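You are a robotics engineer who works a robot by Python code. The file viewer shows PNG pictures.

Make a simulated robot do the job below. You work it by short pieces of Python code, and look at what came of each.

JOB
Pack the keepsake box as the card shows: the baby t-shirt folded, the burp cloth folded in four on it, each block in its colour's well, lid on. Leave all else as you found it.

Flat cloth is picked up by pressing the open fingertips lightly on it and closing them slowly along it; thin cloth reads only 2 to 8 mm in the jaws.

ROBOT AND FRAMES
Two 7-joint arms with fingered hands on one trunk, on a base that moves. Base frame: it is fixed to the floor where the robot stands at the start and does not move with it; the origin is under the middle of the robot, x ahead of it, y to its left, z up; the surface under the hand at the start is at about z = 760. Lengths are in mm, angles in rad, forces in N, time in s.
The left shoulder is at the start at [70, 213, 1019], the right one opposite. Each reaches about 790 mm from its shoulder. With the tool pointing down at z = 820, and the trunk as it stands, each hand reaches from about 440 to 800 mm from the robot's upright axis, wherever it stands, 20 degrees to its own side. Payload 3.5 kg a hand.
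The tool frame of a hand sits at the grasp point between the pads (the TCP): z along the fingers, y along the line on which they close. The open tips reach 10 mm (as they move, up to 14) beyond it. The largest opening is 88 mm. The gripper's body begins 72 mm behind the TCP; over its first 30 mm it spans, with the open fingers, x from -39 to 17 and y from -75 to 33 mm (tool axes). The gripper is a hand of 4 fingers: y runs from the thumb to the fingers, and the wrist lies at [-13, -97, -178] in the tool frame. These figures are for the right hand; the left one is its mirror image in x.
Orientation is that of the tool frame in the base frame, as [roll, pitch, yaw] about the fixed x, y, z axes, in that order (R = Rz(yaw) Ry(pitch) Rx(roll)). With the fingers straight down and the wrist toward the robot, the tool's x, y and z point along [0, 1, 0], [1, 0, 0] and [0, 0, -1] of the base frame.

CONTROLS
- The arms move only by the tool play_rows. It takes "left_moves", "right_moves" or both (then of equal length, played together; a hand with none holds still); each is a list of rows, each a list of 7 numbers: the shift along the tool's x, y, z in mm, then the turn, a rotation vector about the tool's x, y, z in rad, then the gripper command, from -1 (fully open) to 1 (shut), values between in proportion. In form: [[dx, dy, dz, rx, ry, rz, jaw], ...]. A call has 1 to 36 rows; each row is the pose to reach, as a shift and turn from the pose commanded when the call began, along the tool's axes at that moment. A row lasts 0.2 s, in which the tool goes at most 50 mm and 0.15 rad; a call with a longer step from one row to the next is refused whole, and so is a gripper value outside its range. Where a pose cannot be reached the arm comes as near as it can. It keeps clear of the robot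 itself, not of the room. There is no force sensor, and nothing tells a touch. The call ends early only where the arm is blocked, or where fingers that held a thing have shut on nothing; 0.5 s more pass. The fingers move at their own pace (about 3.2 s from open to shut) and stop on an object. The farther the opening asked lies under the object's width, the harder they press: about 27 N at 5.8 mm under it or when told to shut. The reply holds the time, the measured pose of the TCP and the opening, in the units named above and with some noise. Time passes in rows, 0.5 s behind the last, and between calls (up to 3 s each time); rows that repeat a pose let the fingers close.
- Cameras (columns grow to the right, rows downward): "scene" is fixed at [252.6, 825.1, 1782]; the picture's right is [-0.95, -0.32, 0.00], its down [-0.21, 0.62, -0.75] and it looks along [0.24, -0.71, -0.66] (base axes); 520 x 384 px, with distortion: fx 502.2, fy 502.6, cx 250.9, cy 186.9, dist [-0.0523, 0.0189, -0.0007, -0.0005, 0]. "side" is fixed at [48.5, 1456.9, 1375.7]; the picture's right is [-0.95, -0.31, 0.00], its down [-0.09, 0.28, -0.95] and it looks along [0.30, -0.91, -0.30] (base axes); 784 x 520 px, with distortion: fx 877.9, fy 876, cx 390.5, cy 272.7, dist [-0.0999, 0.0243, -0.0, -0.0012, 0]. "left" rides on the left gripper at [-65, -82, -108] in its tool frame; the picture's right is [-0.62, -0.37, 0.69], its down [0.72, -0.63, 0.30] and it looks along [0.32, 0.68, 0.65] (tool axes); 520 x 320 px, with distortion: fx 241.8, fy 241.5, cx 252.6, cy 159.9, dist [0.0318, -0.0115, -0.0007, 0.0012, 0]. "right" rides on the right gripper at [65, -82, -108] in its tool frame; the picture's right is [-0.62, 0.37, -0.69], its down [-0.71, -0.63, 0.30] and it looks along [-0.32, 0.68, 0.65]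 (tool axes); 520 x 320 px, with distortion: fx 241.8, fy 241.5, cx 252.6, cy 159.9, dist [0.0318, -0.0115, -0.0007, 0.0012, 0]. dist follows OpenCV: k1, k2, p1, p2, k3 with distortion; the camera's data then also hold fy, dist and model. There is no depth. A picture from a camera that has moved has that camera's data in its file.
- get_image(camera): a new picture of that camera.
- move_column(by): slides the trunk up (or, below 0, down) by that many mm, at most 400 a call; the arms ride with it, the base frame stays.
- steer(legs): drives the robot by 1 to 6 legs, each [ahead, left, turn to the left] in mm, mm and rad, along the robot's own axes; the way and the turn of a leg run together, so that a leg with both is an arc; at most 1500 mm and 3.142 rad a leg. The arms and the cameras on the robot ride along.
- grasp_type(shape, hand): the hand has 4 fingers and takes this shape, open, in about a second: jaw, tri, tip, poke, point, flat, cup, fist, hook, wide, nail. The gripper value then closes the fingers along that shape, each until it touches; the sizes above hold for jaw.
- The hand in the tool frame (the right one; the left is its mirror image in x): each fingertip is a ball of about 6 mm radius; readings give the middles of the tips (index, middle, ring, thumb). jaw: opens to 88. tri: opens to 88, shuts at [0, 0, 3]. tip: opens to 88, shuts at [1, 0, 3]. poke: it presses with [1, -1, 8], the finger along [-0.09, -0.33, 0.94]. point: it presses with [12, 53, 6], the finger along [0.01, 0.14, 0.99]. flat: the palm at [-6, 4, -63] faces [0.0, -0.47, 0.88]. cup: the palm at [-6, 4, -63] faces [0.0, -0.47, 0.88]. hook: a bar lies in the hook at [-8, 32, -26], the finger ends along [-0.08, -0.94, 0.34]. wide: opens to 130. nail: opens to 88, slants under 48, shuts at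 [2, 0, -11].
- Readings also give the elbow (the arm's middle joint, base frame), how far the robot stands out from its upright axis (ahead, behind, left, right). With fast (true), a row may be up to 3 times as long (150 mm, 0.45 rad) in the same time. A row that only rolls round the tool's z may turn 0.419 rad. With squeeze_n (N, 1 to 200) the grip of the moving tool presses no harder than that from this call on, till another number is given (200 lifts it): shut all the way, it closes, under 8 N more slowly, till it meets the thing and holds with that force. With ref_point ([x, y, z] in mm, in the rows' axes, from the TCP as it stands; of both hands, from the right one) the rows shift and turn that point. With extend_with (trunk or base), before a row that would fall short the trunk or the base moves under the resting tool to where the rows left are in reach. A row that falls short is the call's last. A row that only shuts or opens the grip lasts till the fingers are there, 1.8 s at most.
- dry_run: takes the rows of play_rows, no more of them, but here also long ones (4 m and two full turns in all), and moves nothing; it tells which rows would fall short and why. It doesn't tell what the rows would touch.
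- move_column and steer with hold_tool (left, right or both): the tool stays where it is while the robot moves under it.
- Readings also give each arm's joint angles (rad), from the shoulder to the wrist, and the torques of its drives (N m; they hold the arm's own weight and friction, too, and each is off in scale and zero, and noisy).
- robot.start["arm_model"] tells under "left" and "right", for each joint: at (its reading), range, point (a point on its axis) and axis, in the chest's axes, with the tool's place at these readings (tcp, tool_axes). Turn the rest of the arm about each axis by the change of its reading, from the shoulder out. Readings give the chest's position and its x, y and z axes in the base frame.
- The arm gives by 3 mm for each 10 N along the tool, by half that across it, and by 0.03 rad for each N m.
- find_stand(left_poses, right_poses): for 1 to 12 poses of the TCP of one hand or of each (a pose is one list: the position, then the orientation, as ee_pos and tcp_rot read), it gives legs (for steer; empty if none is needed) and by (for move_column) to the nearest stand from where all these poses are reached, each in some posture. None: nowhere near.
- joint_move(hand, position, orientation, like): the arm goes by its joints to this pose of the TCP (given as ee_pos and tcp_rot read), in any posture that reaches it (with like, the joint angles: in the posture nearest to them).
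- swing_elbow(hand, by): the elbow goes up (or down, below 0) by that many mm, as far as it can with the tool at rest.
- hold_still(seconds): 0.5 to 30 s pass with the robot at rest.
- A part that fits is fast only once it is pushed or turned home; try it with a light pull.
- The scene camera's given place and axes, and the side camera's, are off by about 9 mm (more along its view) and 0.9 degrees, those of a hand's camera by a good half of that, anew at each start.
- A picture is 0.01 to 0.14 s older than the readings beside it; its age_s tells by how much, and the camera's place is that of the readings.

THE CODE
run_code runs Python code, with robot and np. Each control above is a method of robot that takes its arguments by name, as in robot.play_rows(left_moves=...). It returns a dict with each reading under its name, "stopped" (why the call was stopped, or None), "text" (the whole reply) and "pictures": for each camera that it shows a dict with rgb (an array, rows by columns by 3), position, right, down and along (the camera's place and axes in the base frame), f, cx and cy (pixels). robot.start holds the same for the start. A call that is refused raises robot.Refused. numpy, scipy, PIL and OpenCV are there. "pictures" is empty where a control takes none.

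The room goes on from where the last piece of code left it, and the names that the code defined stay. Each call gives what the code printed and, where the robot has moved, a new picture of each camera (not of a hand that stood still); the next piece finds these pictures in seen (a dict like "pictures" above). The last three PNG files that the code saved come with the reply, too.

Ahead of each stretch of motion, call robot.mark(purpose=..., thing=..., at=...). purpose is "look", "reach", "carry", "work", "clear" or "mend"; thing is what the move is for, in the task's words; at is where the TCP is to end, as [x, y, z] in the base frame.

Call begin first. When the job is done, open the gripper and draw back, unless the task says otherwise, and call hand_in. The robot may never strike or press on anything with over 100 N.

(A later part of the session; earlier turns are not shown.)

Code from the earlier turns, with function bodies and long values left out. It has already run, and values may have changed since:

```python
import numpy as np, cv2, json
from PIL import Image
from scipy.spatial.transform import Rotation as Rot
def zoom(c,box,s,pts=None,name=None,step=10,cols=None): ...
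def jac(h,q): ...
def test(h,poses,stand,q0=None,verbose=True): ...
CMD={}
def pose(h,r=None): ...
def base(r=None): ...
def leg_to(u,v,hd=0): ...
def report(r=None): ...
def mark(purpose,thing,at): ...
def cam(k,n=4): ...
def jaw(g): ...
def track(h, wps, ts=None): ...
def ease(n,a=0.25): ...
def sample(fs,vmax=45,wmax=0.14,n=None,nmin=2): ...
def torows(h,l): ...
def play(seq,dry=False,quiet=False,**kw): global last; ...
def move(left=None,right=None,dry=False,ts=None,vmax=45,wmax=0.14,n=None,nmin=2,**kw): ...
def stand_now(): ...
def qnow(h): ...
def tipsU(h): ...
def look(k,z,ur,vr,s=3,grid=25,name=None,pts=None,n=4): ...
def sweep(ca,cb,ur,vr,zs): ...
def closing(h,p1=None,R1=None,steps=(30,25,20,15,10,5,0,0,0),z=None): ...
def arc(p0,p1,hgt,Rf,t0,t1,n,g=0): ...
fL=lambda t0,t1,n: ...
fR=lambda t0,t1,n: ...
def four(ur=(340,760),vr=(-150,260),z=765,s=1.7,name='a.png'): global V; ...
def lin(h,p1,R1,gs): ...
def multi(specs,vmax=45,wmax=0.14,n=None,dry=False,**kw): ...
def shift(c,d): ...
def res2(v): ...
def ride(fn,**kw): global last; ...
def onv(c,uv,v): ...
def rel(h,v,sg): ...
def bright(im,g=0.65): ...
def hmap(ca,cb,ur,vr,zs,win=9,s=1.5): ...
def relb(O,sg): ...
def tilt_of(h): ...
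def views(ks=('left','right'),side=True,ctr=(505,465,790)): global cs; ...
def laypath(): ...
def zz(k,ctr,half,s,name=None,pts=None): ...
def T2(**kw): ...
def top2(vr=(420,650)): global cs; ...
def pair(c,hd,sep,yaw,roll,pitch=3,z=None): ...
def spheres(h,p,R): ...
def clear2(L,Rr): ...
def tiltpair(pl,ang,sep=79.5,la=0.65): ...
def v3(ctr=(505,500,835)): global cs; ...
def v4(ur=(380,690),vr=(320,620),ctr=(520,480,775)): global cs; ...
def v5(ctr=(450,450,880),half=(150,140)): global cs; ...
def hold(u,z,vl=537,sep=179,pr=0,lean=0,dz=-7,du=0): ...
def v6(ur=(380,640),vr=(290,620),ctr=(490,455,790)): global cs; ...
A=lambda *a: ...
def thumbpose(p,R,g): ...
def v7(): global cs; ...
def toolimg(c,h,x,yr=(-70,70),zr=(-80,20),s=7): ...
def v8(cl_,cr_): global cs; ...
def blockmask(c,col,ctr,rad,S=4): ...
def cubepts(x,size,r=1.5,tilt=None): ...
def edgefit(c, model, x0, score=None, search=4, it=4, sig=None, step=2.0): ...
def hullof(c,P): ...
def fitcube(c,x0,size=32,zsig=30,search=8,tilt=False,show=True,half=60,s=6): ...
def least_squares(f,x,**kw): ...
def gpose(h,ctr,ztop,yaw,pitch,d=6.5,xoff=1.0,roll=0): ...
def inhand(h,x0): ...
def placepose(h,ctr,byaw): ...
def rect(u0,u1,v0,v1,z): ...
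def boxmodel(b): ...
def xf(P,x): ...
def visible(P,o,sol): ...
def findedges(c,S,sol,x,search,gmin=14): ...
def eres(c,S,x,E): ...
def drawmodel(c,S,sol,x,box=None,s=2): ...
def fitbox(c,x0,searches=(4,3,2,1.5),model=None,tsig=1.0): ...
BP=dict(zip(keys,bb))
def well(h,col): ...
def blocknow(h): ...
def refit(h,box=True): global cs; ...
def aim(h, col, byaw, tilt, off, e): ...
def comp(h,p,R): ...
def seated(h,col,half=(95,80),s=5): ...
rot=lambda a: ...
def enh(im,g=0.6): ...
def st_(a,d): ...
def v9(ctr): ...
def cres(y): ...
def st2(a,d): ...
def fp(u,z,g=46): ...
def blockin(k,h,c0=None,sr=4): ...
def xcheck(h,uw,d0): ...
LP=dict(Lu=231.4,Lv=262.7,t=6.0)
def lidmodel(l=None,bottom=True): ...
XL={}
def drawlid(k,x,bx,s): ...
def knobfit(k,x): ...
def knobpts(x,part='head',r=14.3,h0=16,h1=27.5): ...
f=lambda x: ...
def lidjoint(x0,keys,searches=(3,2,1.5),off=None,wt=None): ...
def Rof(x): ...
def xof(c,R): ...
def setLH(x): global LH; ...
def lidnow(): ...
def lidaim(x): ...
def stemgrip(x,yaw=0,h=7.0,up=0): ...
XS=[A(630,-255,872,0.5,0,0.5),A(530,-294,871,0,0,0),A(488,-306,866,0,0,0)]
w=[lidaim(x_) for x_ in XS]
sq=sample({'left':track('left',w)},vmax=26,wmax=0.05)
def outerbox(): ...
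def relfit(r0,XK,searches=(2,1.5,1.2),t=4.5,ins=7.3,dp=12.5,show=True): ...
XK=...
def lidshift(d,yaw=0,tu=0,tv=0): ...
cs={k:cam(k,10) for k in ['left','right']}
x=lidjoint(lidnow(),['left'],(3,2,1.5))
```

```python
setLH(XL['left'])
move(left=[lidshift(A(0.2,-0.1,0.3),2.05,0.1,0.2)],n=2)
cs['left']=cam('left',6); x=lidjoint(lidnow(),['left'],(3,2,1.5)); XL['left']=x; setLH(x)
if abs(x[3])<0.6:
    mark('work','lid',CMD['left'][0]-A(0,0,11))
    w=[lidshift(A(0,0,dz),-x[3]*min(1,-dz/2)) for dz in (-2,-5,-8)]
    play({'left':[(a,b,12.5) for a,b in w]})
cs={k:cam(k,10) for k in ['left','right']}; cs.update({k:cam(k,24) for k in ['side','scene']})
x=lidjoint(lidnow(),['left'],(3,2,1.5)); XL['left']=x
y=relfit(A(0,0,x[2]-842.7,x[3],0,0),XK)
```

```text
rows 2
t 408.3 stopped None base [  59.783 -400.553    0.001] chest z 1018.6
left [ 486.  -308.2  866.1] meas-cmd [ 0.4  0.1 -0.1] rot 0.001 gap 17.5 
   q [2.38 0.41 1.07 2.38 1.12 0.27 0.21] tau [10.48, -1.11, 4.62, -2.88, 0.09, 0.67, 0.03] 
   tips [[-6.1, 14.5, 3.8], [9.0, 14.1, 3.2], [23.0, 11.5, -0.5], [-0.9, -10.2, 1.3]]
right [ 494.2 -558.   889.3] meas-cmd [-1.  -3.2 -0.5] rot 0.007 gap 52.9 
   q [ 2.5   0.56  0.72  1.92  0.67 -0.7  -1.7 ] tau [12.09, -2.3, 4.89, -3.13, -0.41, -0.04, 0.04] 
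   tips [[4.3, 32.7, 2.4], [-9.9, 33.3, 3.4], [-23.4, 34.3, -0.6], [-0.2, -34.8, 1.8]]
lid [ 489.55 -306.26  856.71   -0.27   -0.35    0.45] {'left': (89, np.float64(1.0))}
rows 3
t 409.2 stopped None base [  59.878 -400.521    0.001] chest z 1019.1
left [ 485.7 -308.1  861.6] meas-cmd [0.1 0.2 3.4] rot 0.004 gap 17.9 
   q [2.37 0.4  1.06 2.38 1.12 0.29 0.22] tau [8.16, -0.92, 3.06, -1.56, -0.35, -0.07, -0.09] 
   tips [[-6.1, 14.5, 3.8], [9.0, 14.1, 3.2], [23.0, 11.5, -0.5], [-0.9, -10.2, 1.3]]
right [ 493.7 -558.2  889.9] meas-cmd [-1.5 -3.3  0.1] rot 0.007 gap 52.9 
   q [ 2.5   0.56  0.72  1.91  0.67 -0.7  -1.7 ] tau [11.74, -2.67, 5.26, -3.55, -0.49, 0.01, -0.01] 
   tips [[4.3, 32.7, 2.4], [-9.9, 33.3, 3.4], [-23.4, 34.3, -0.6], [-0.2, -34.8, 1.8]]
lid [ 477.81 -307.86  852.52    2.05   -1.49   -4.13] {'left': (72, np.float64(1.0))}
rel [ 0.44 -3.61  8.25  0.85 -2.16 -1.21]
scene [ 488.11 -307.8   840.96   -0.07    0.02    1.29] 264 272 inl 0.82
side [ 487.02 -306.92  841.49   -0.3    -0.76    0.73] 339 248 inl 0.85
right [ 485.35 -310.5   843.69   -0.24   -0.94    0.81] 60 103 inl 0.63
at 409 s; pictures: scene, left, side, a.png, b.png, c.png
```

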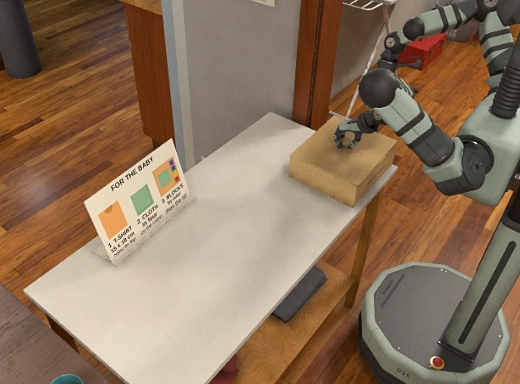

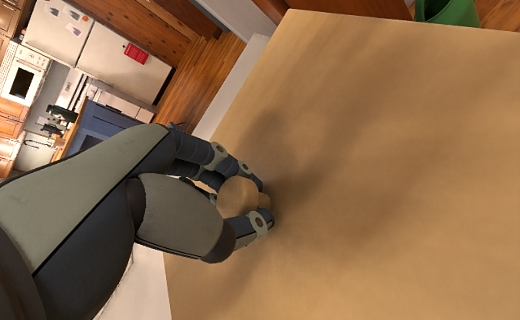

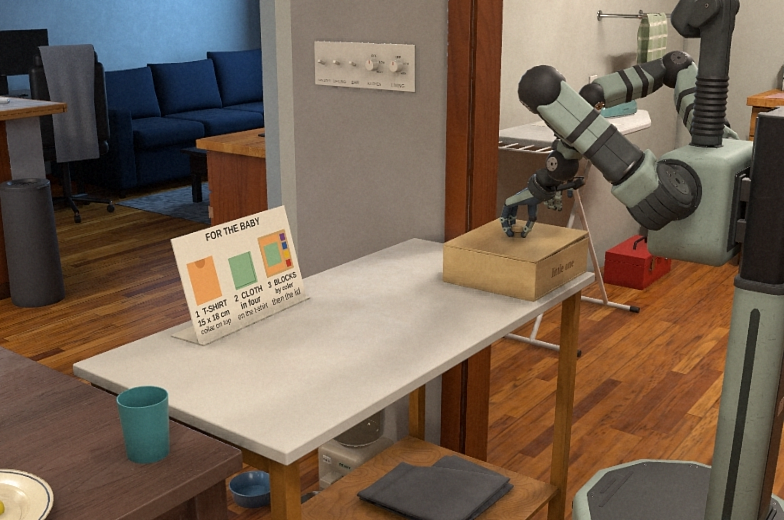

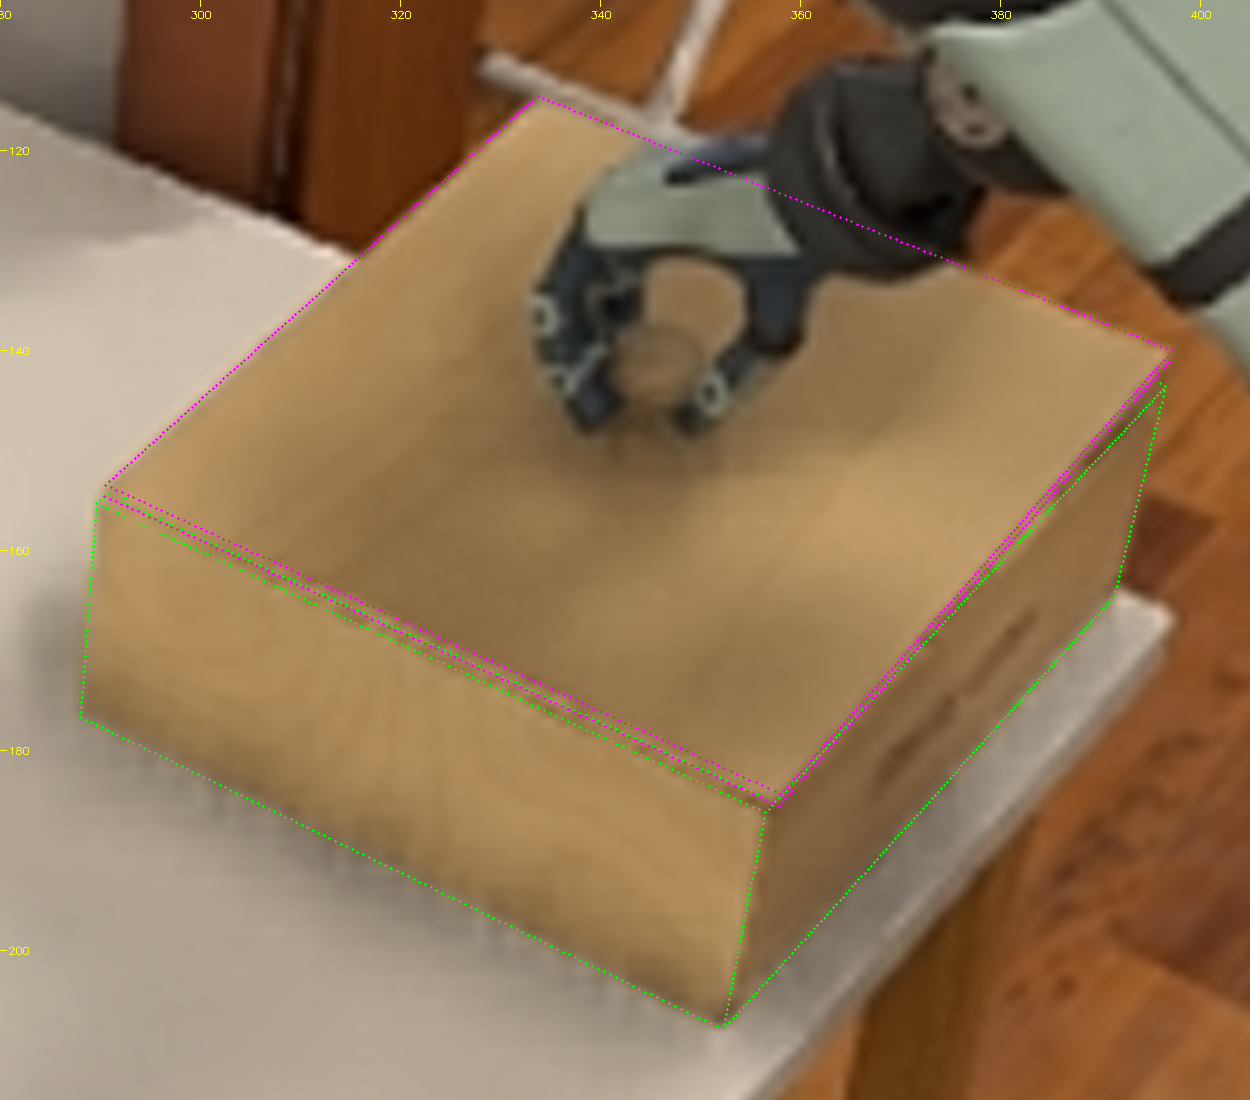

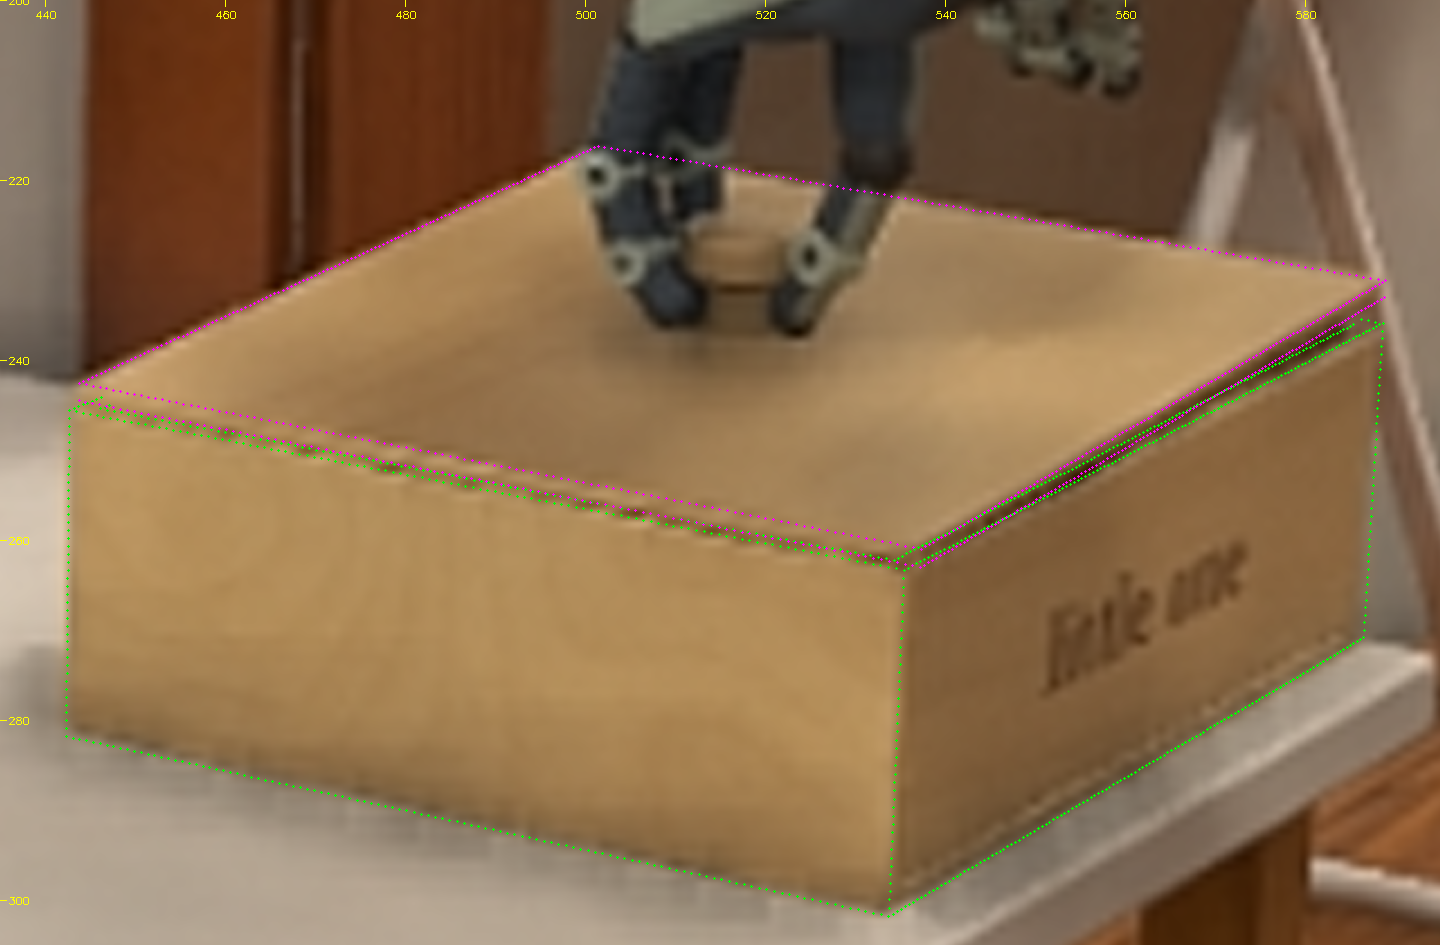

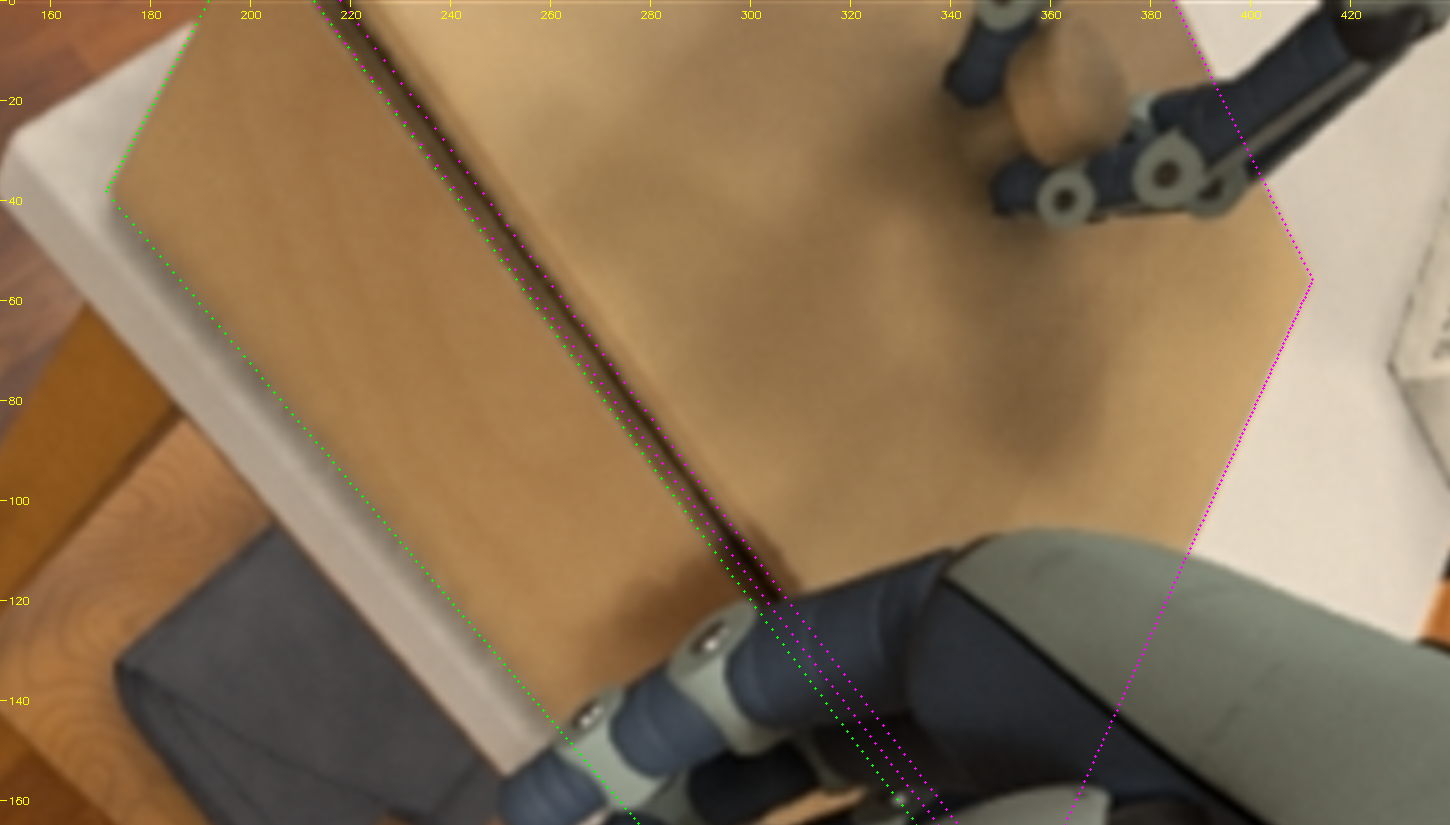

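```python
x=lidjoint(A(489.3,-306,852,0.5,-3,0),['left'],(3,2,1.5)); XL['left']=x
Image.fromarray(drawlid('left',x,(120,0,520,320),3)).save('d.png')
XK2={'scene':A(488.3,-307.4,841.05,0,0.02,1.4),'side':A(487.4,-307.1,840.7,0.02,0,0.2),'right':A(485.5,-310.6,843.58,-0.4,-0.93,0.48)}
for r0 in (A(0,-1,9,0.5,-3,0),A(0,1,9,0,-3,0)):
    y=relfit(r0,XK2,searches=(1.2,1.0,1.0))
Image.fromarray(drawlid('left',x,(120,0,520,320),3)).save('a.png')
```

```text
lid [ 489.97 -306.88  851.99    0.31   -3.1     0.84] {'left': (92, np.float64(1.0))}
rel [ 0.2  -1.03  8.67  0.18 -3.58 -1.1 ]
scene [ 488.08 -307.62  841.08   -0.02   -0.      1.4 ] 257 275 inl 0.83
side [ 487.51 -307.    840.79   -0.05   -0.1     0.66] 345 274 inl 0.87
right [ 485.23 -310.51  844.36   -0.02   -0.39    1.36] 57 99 inl 0.93
rel [-0.   -0.21  8.52  0.24 -3.09 -0.98]
scene [ 488.14 -307.7   841.35   -0.08   -0.71    1.41] 232 266 inl 0.87
side [ 487.38 -307.03  841.18   -0.14   -0.56    0.59] 343 274 inl 0.88
right [ 485.34 -310.38  843.6    -0.37   -0.9     0.55] 59 101 inl 0.91
at 409 s; pictures: b.png, c.png, a.png
```

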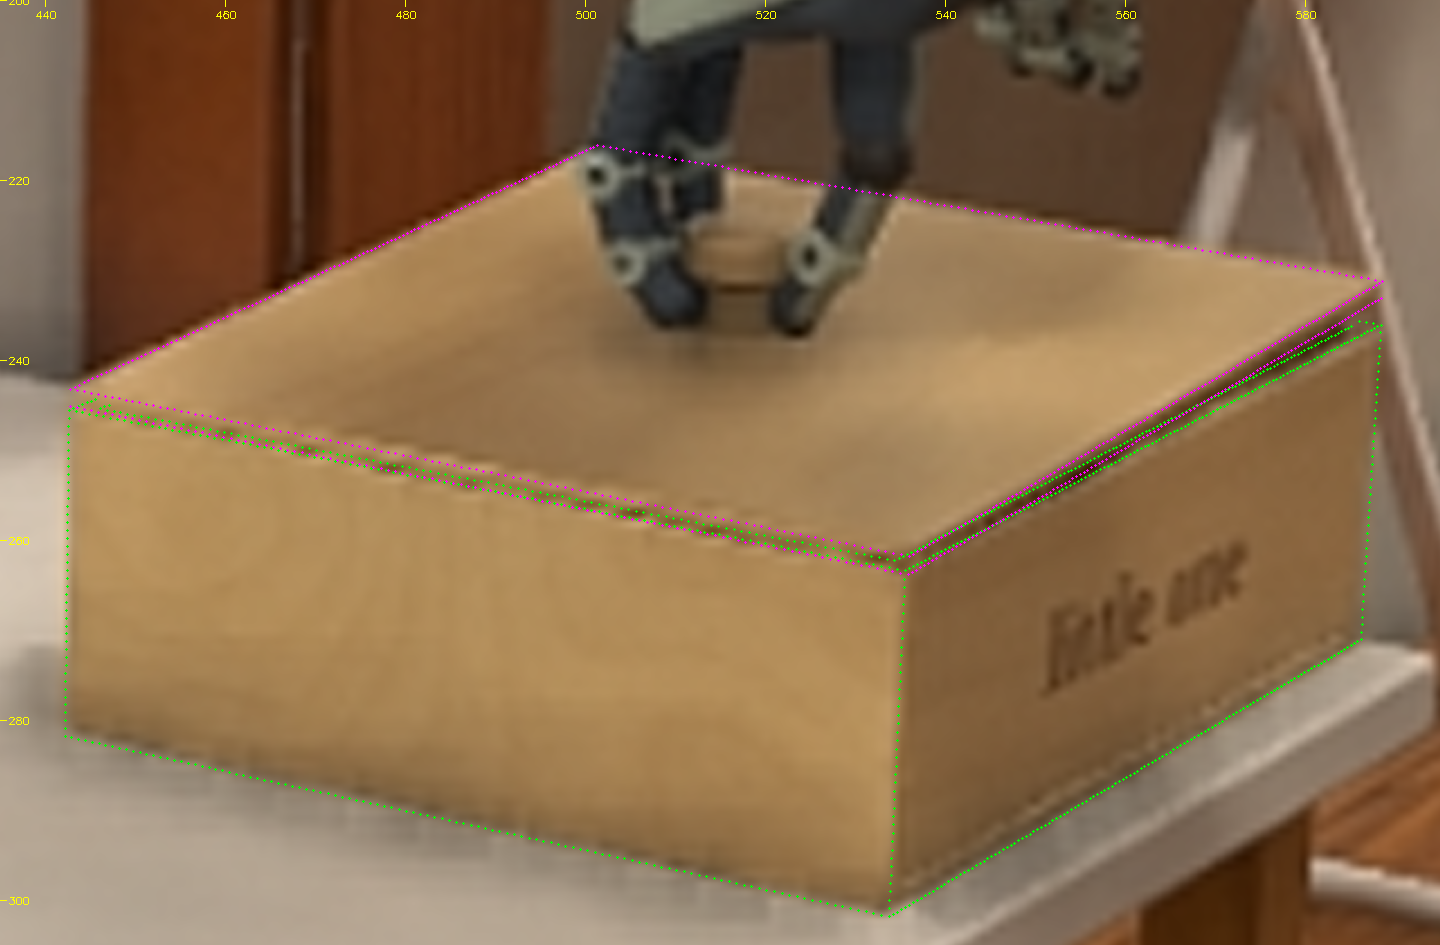

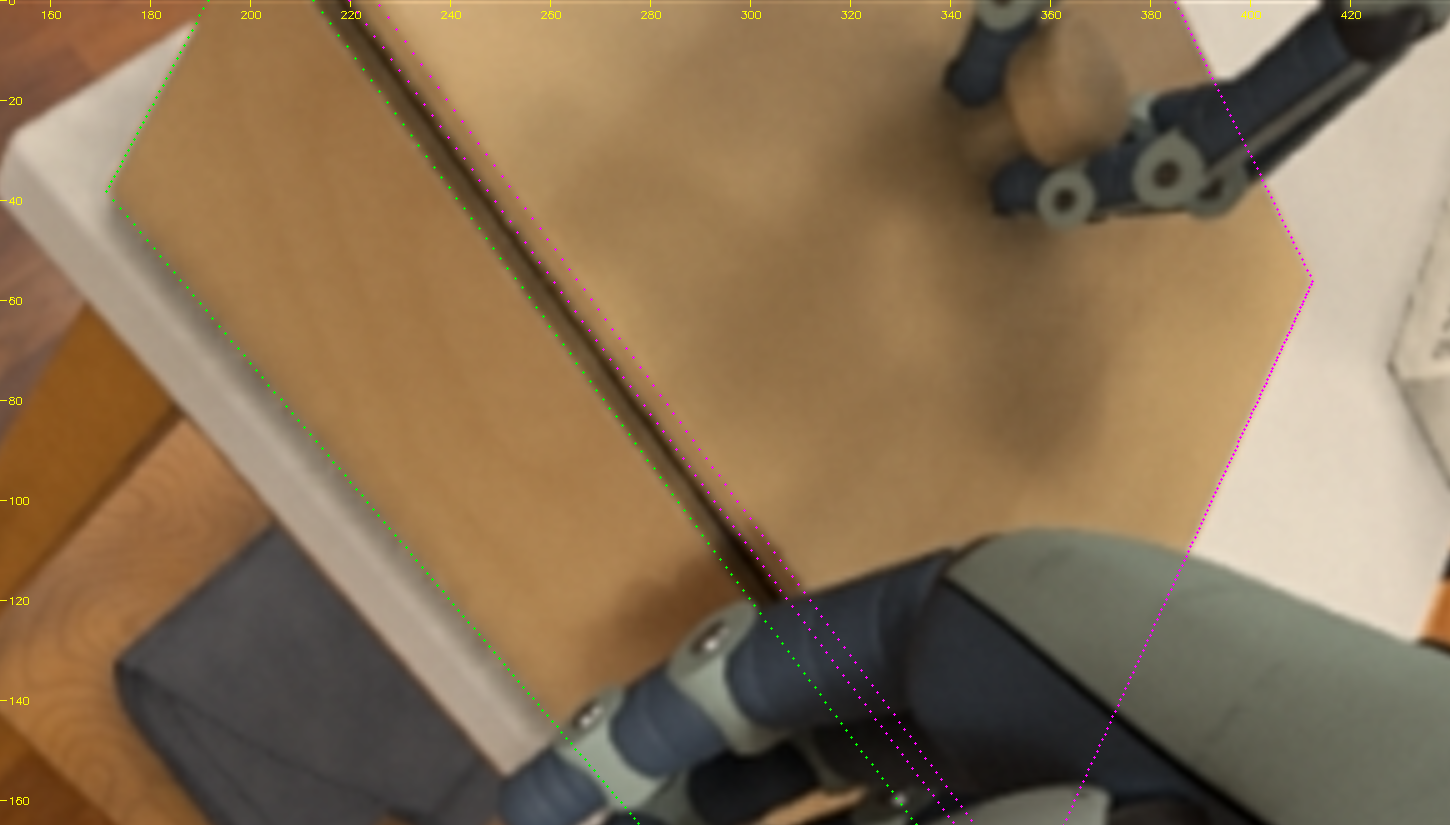

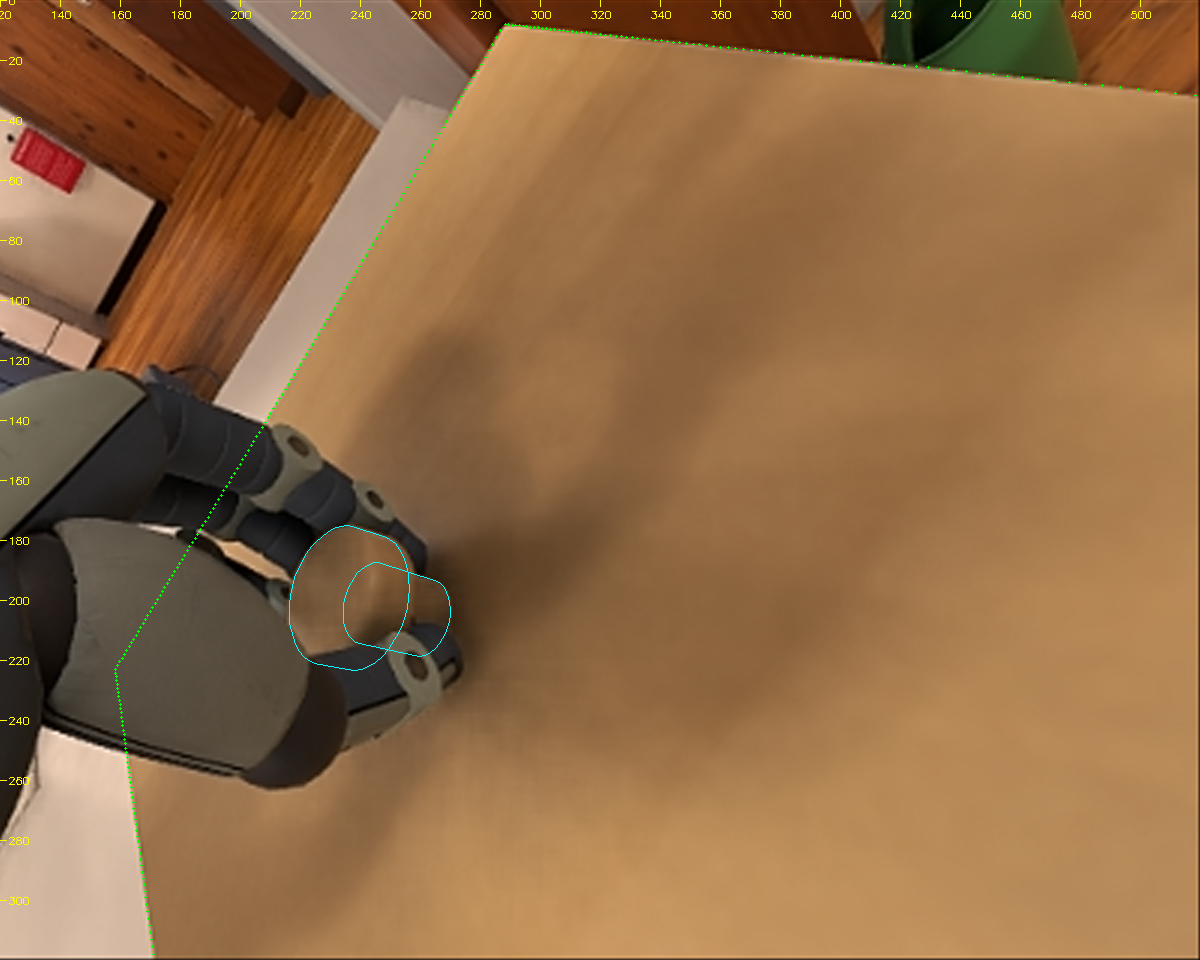

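```python
w=[lidshift(A(-0.7,1.3,0.8),-0.2),lidshift(A(-1.4,2.4,0),-0.4),lidshift(A(-1.3,2.0,-2.5),-0.4)]
play({'left':[(a,b,12.5) for a,b in w]})
cs={k:cam(k,10) for k in ['left','right']}; cs.update({k:cam(k,24) for k in ['side','scene']})
x=lidjoint(lidnow(),['left'],(3,2,1.5)); XL['left']=x
Image.fromarray(zoom(cs['right'],(130,0,430,170),4.5,step=20)).save('a.png')
Image.fromarray(zoom(cs['side'],(435,200,595,305),9,step=20)).save('b.png')
```

```text
rows 3
t 410.1 stopped None base [  59.878 -400.521    0.001] chest z 1019.0
left [ 485.4 -307.7  861.5] meas-cmd [ 1.1 -1.4  5.8] rot 0.008 gap 17.9 
   q [2.37 0.41 1.06 2.38 1.11 0.3  0.21] tau [6.99, -1.89, 2.11, -0.88, -0.29, -0.52, -0.18] 
   tips [[-5.8, 14.4, 2.6], [9.0, 14.1, 3.2], [23.0, 11.5, -0.5], [-0.9, -10.2, 1.3]]
right [ 493.6 -558.5  889.8] meas-cmd [-1.6 -3.7 -0. ] rot 0.007 gap 52.9 
   q [ 2.5   0.56  0.72  1.91  0.67 -0.7  -1.7 ] tau [12.06, -1.91, 5.1, -3.25, -0.45, 0.03, 0.04] 
   tips [[4.3, 32.7, 2.4], [-9.9, 33.3, 3.4], [-23.4, 34.3, -0.6], [-0.2, -34.8, 1.8]]
lid [ 488.87 -306.61  851.93    0.4    -3.15    0.5 ] {'left': (91, np.float64(0.99))}
at 410 s; pictures: scene, side, a.png, b.png
```

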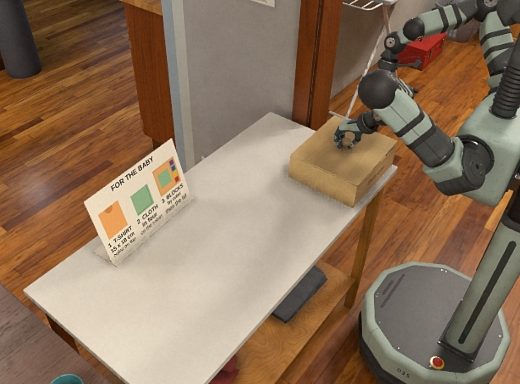

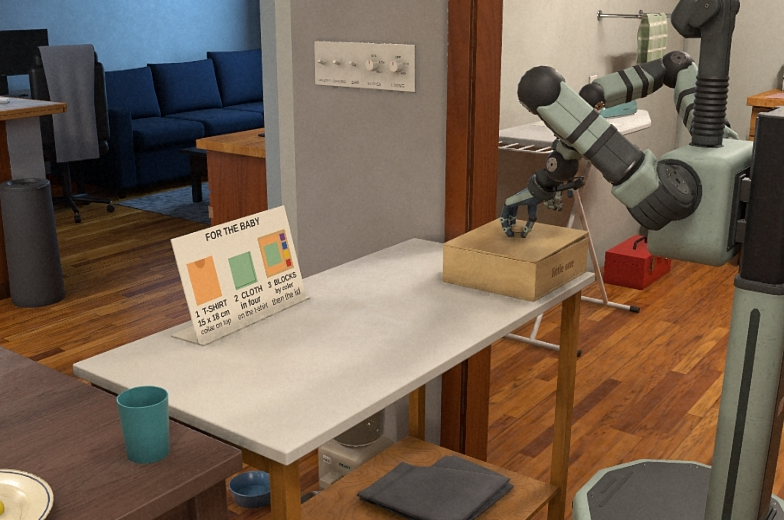

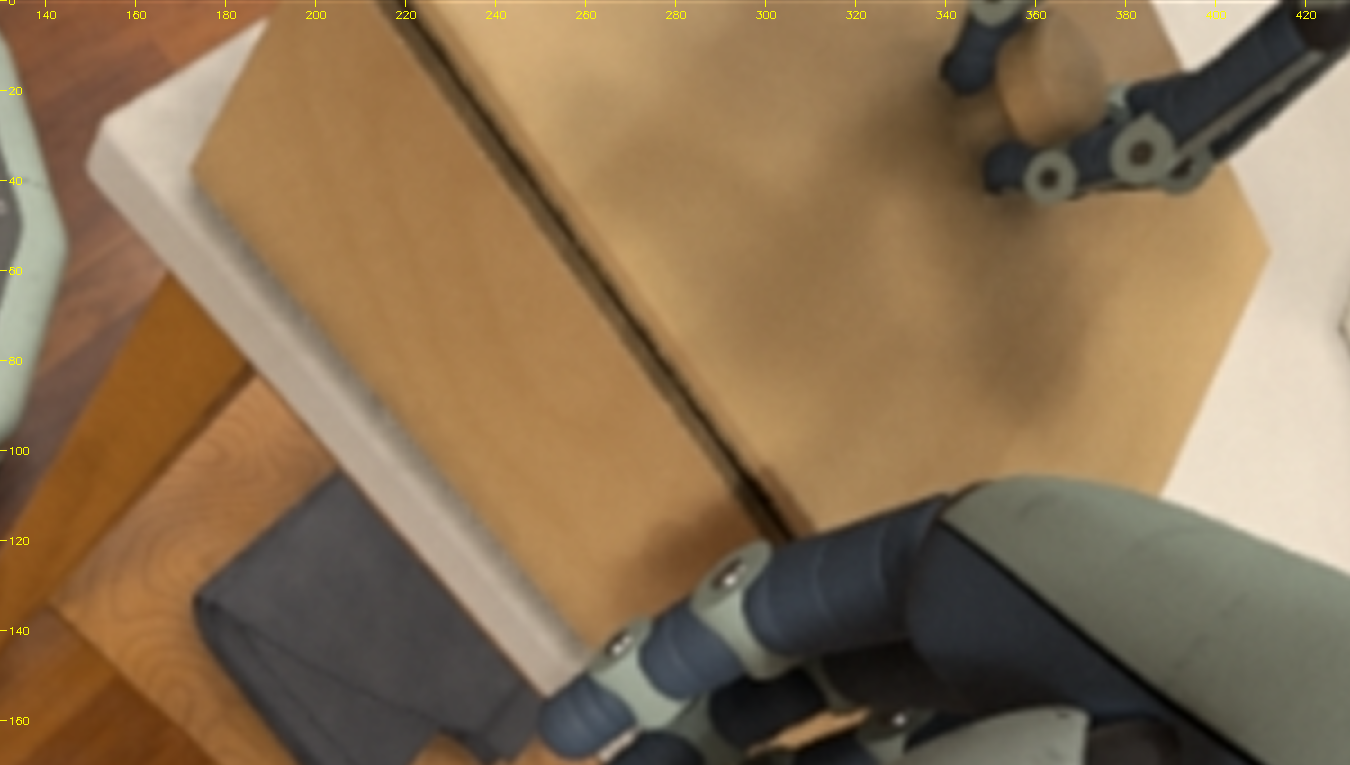

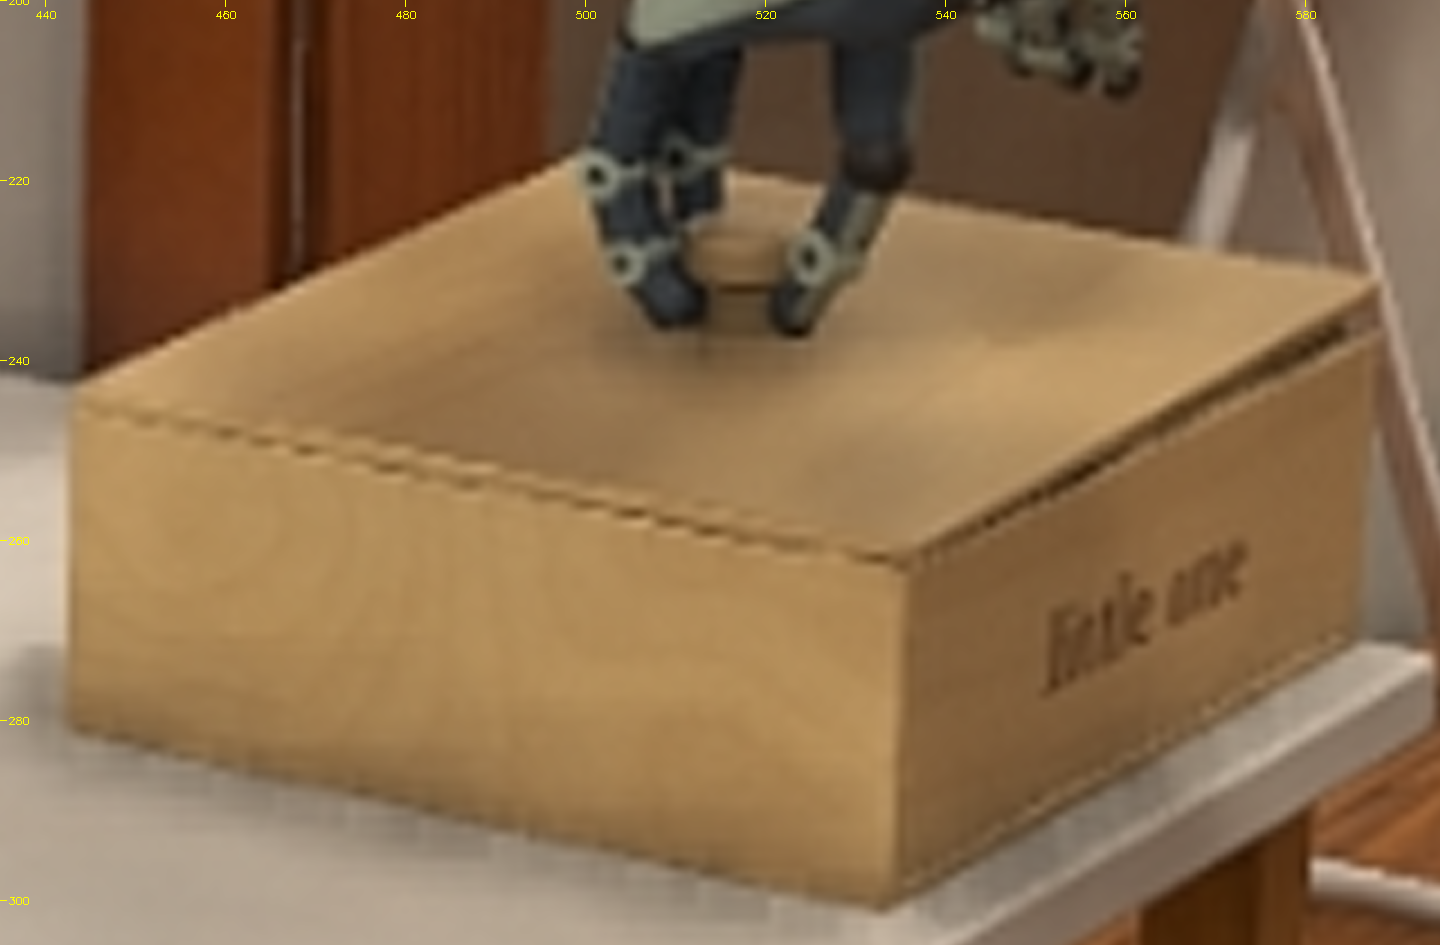

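```python
p,R=CMD['left']; pm,Rm=pose('left'); setLH(XL['left'])
Rq=Rot.from_rotvec([0.008,0,np.radians(-0.15)]).as_matrix()@R
b=A(pm[0]-0.7,pm[1],pm[2])
play({'left':[(b+A(0,0.8,0.6),Rq,12.5),(b+A(0,2.0,0.8),Rq,12.5),(b+A(0,2.4,0),Rq,12.5),(b+A(0,2.2,-2.5),Rq,12.5),(b+A(0,1.8,-5.5),Rq,12.5)]})
cs={k:cam(k,10) for k in ['left','right']}; cs.update({k:cam(k,24) for k in ['side','scene']})
x0=lidnow(); 
for t0 in (0,-3):
    x0[4]=t0; x=lidjoint(x0,['left'],(3,2,1.5))
Image.fromarray(zoom(cs['right'],(130,0,430,170),4.5,step=20)).save('a.png')
Image.fromarray(zoom(cs['side'],(435,200,595,305),9,step=20)).save('b.png')
```

```text
rows 5
t 411.3 stopped None base [  59.783 -400.553    0.001] chest z 1018.9
left [ 485.1 -306.6  857. ] meas-cmd [ 0.4 -0.7  1. ] rot 0.002 gap 17.7 
   q [2.36 0.39 1.05 2.38 1.11 0.3  0.22] tau [9.81, -1.1, 3.71, -2.3, 0.19, 0.4, -0.03] 
   tips [[-5.4, 14.1, 3.0], [9.0, 14.1, 3.2], [23.0, 11.5, -0.5], [-0.9, -10.2, 1.3]]
right [ 494.2 -558.6  889.7] meas-cmd [-1.1 -3.7 -0.1] rot 0.007 gap 52.9 
   q [ 2.5   0.56  0.72  1.91  0.67 -0.7  -1.7 ] tau [11.45, -2.17, 5.11, -3.34, -0.46, 0.01, 0.02] 
   tips [[4.3, 32.7, 2.4], [-9.9, 33.3, 3.4], [-23.4, 34.3, -0.6], [-0.2, -34.8, 1.8]]
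lid [ 488.41 -305.33  847.86    0.      0.04    0.41] {'left': (89, np.float64(0.98))}
lid [ 488.53 -305.28  847.9    -0.03    0.01    0.49] {'left': (89, np.float64(0.99))}
at 411 s; pictures: scene, left, side, a.png, b.png
```

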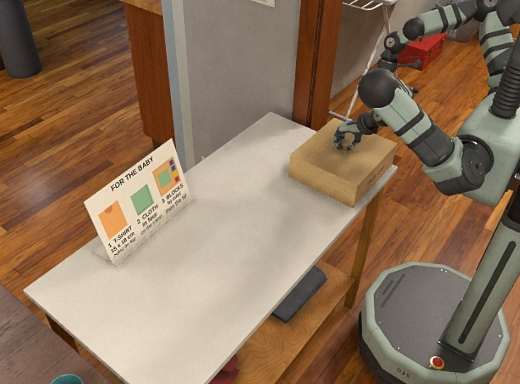

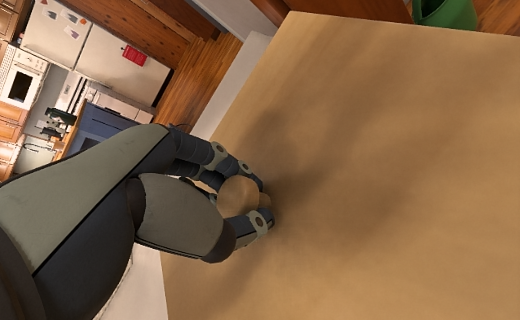

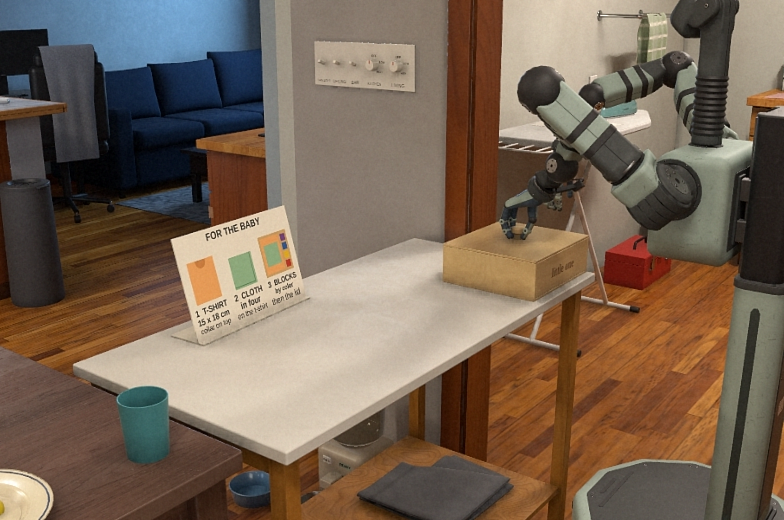

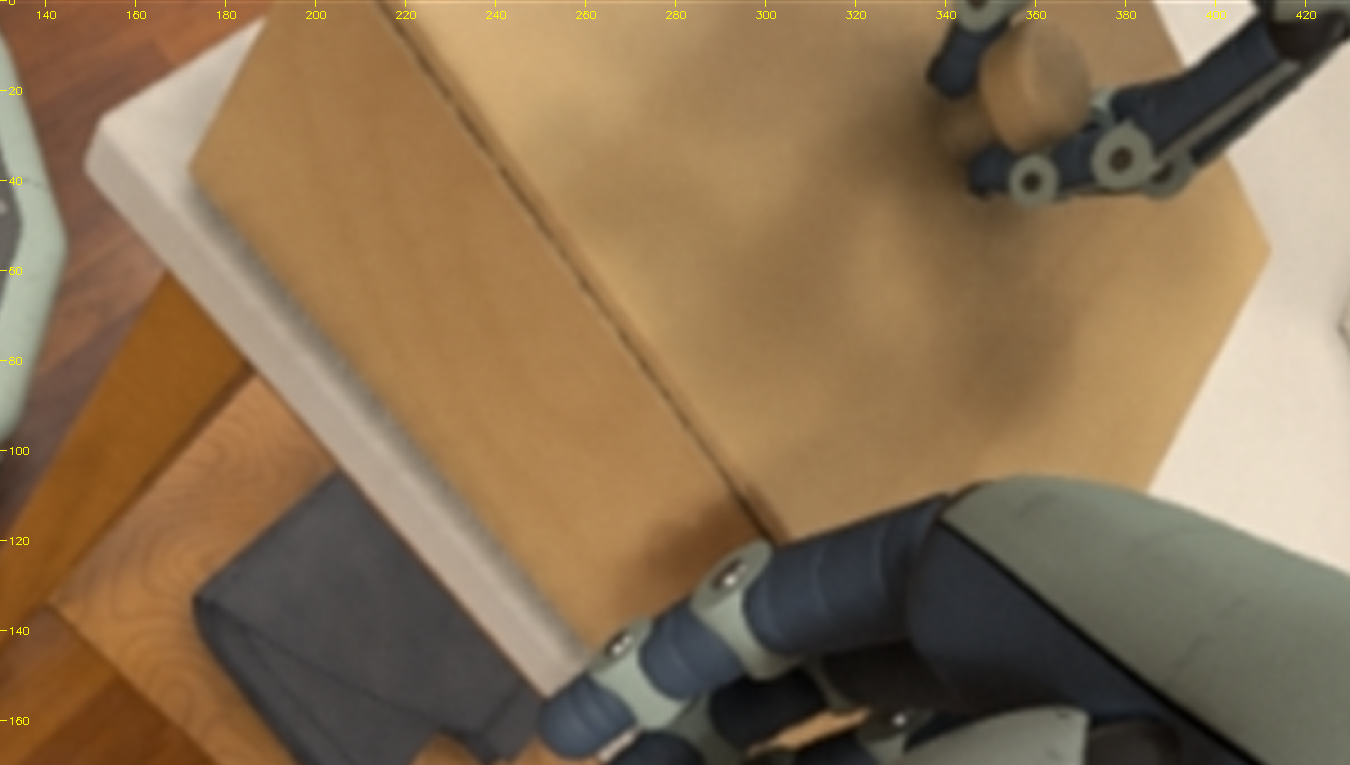

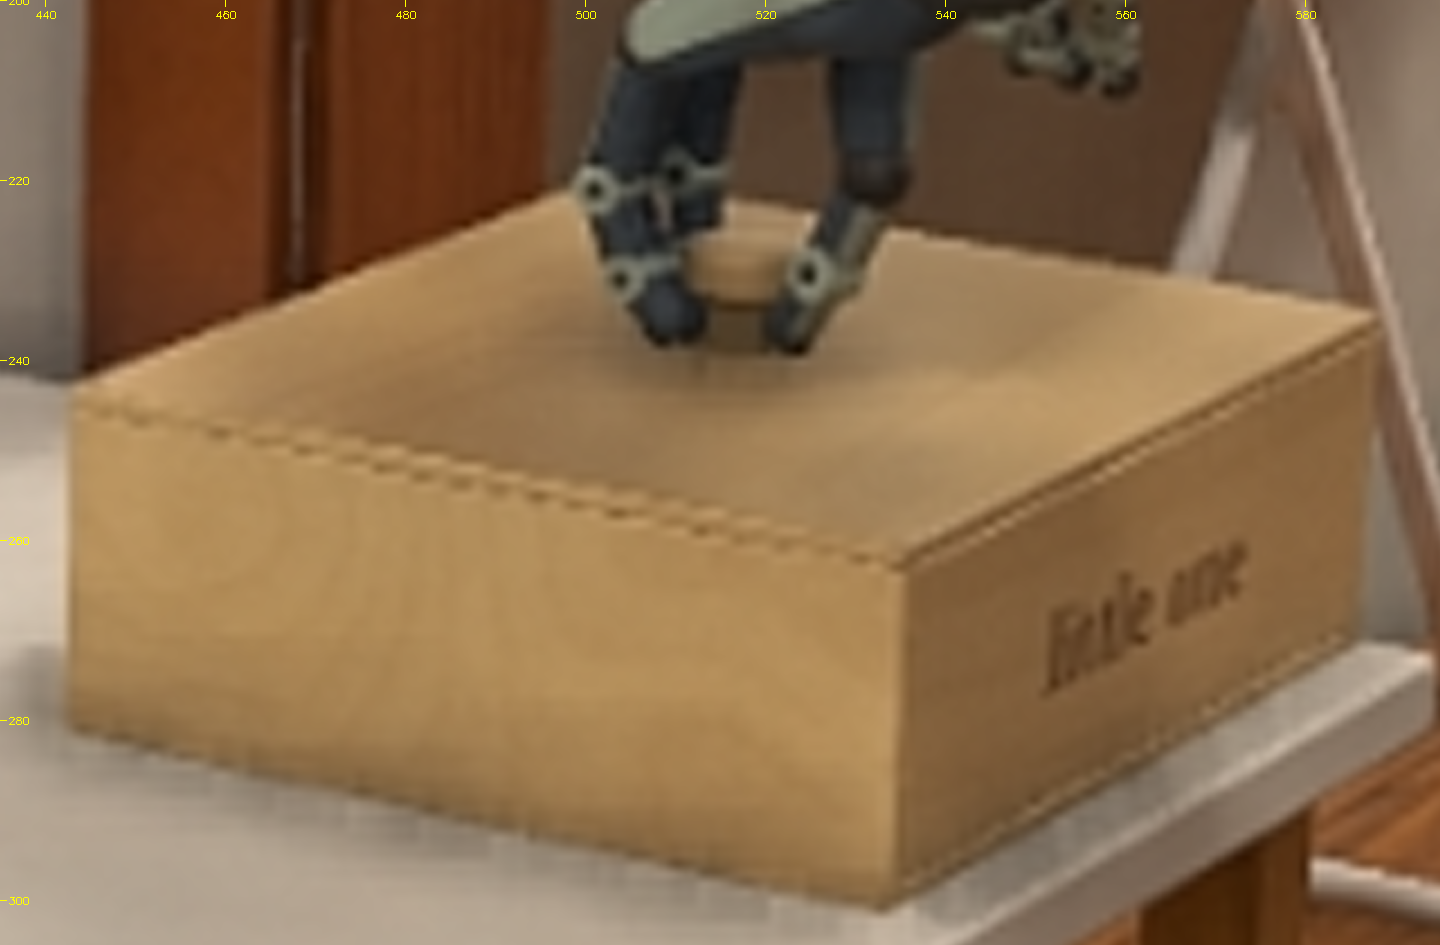

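```python
p,R=CMD['left']; pm,Rm=pose('left'); b=A(pm[0]-0.3,pm[1],p[2])
mark('work','lid',pm)
play({'left':[(b+A(0,0,-4),R,12.5),(b+A(0,0,-9),R,12.5)]})
cs={k:cam(k,10) for k in ['left','right']}; cs.update({k:cam(k,24) for k in ['side']})
x=lidjoint(x,['left'],(3,2,1.5))
Image.fromarray(zoom(cs['right'],(130,0,430,170),4.5,step=20)).save('a.png')
Image.fromarray(zoom(cs['side'],(435,200,595,305),9,step=20)).save('b.png')
```

```text
rows 2
t 412.1 stopped None base [  59.751 -400.458    0.001] chest z 1018.9
left [ 484.9 -307.   856.6] meas-cmd [ 0.1 -0.4  9.6] rot 0.009 gap 18.4 
   q [2.34 0.4  1.06 2.38 1.13 0.31 0.21] tau [2.99, -3.07, 0.21, -0.07, -0.7, -0.75, -0.12] 
   tips [[-6.0, 15.2, 2.9], [9.0, 14.1, 3.2], [23.0, 11.5, -0.5], [-1.0, -9.6, 0.4]]
right [ 492.8 -558.   889.9] meas-cmd [-2.4 -3.1  0.1] rot 0.007 gap 52.9 
   q [ 2.49  0.56  0.72  1.91  0.67 -0.7  -1.7 ] tau [11.75, -2.74, 5.04, -3.41, -0.53, -0.11, -0.01] 
   tips [[4.3, 32.7, 2.4], [-9.9, 33.3, 3.4], [-23.4, 34.3, -0.6], [-0.2, -34.8, 1.8]]
lid [ 488.42 -305.28  847.82   -0.01   -0.07    0.52] {'left': (90, np.float64(0.98))}
at 412 s; pictures: scene, side, a.png, b.png
```

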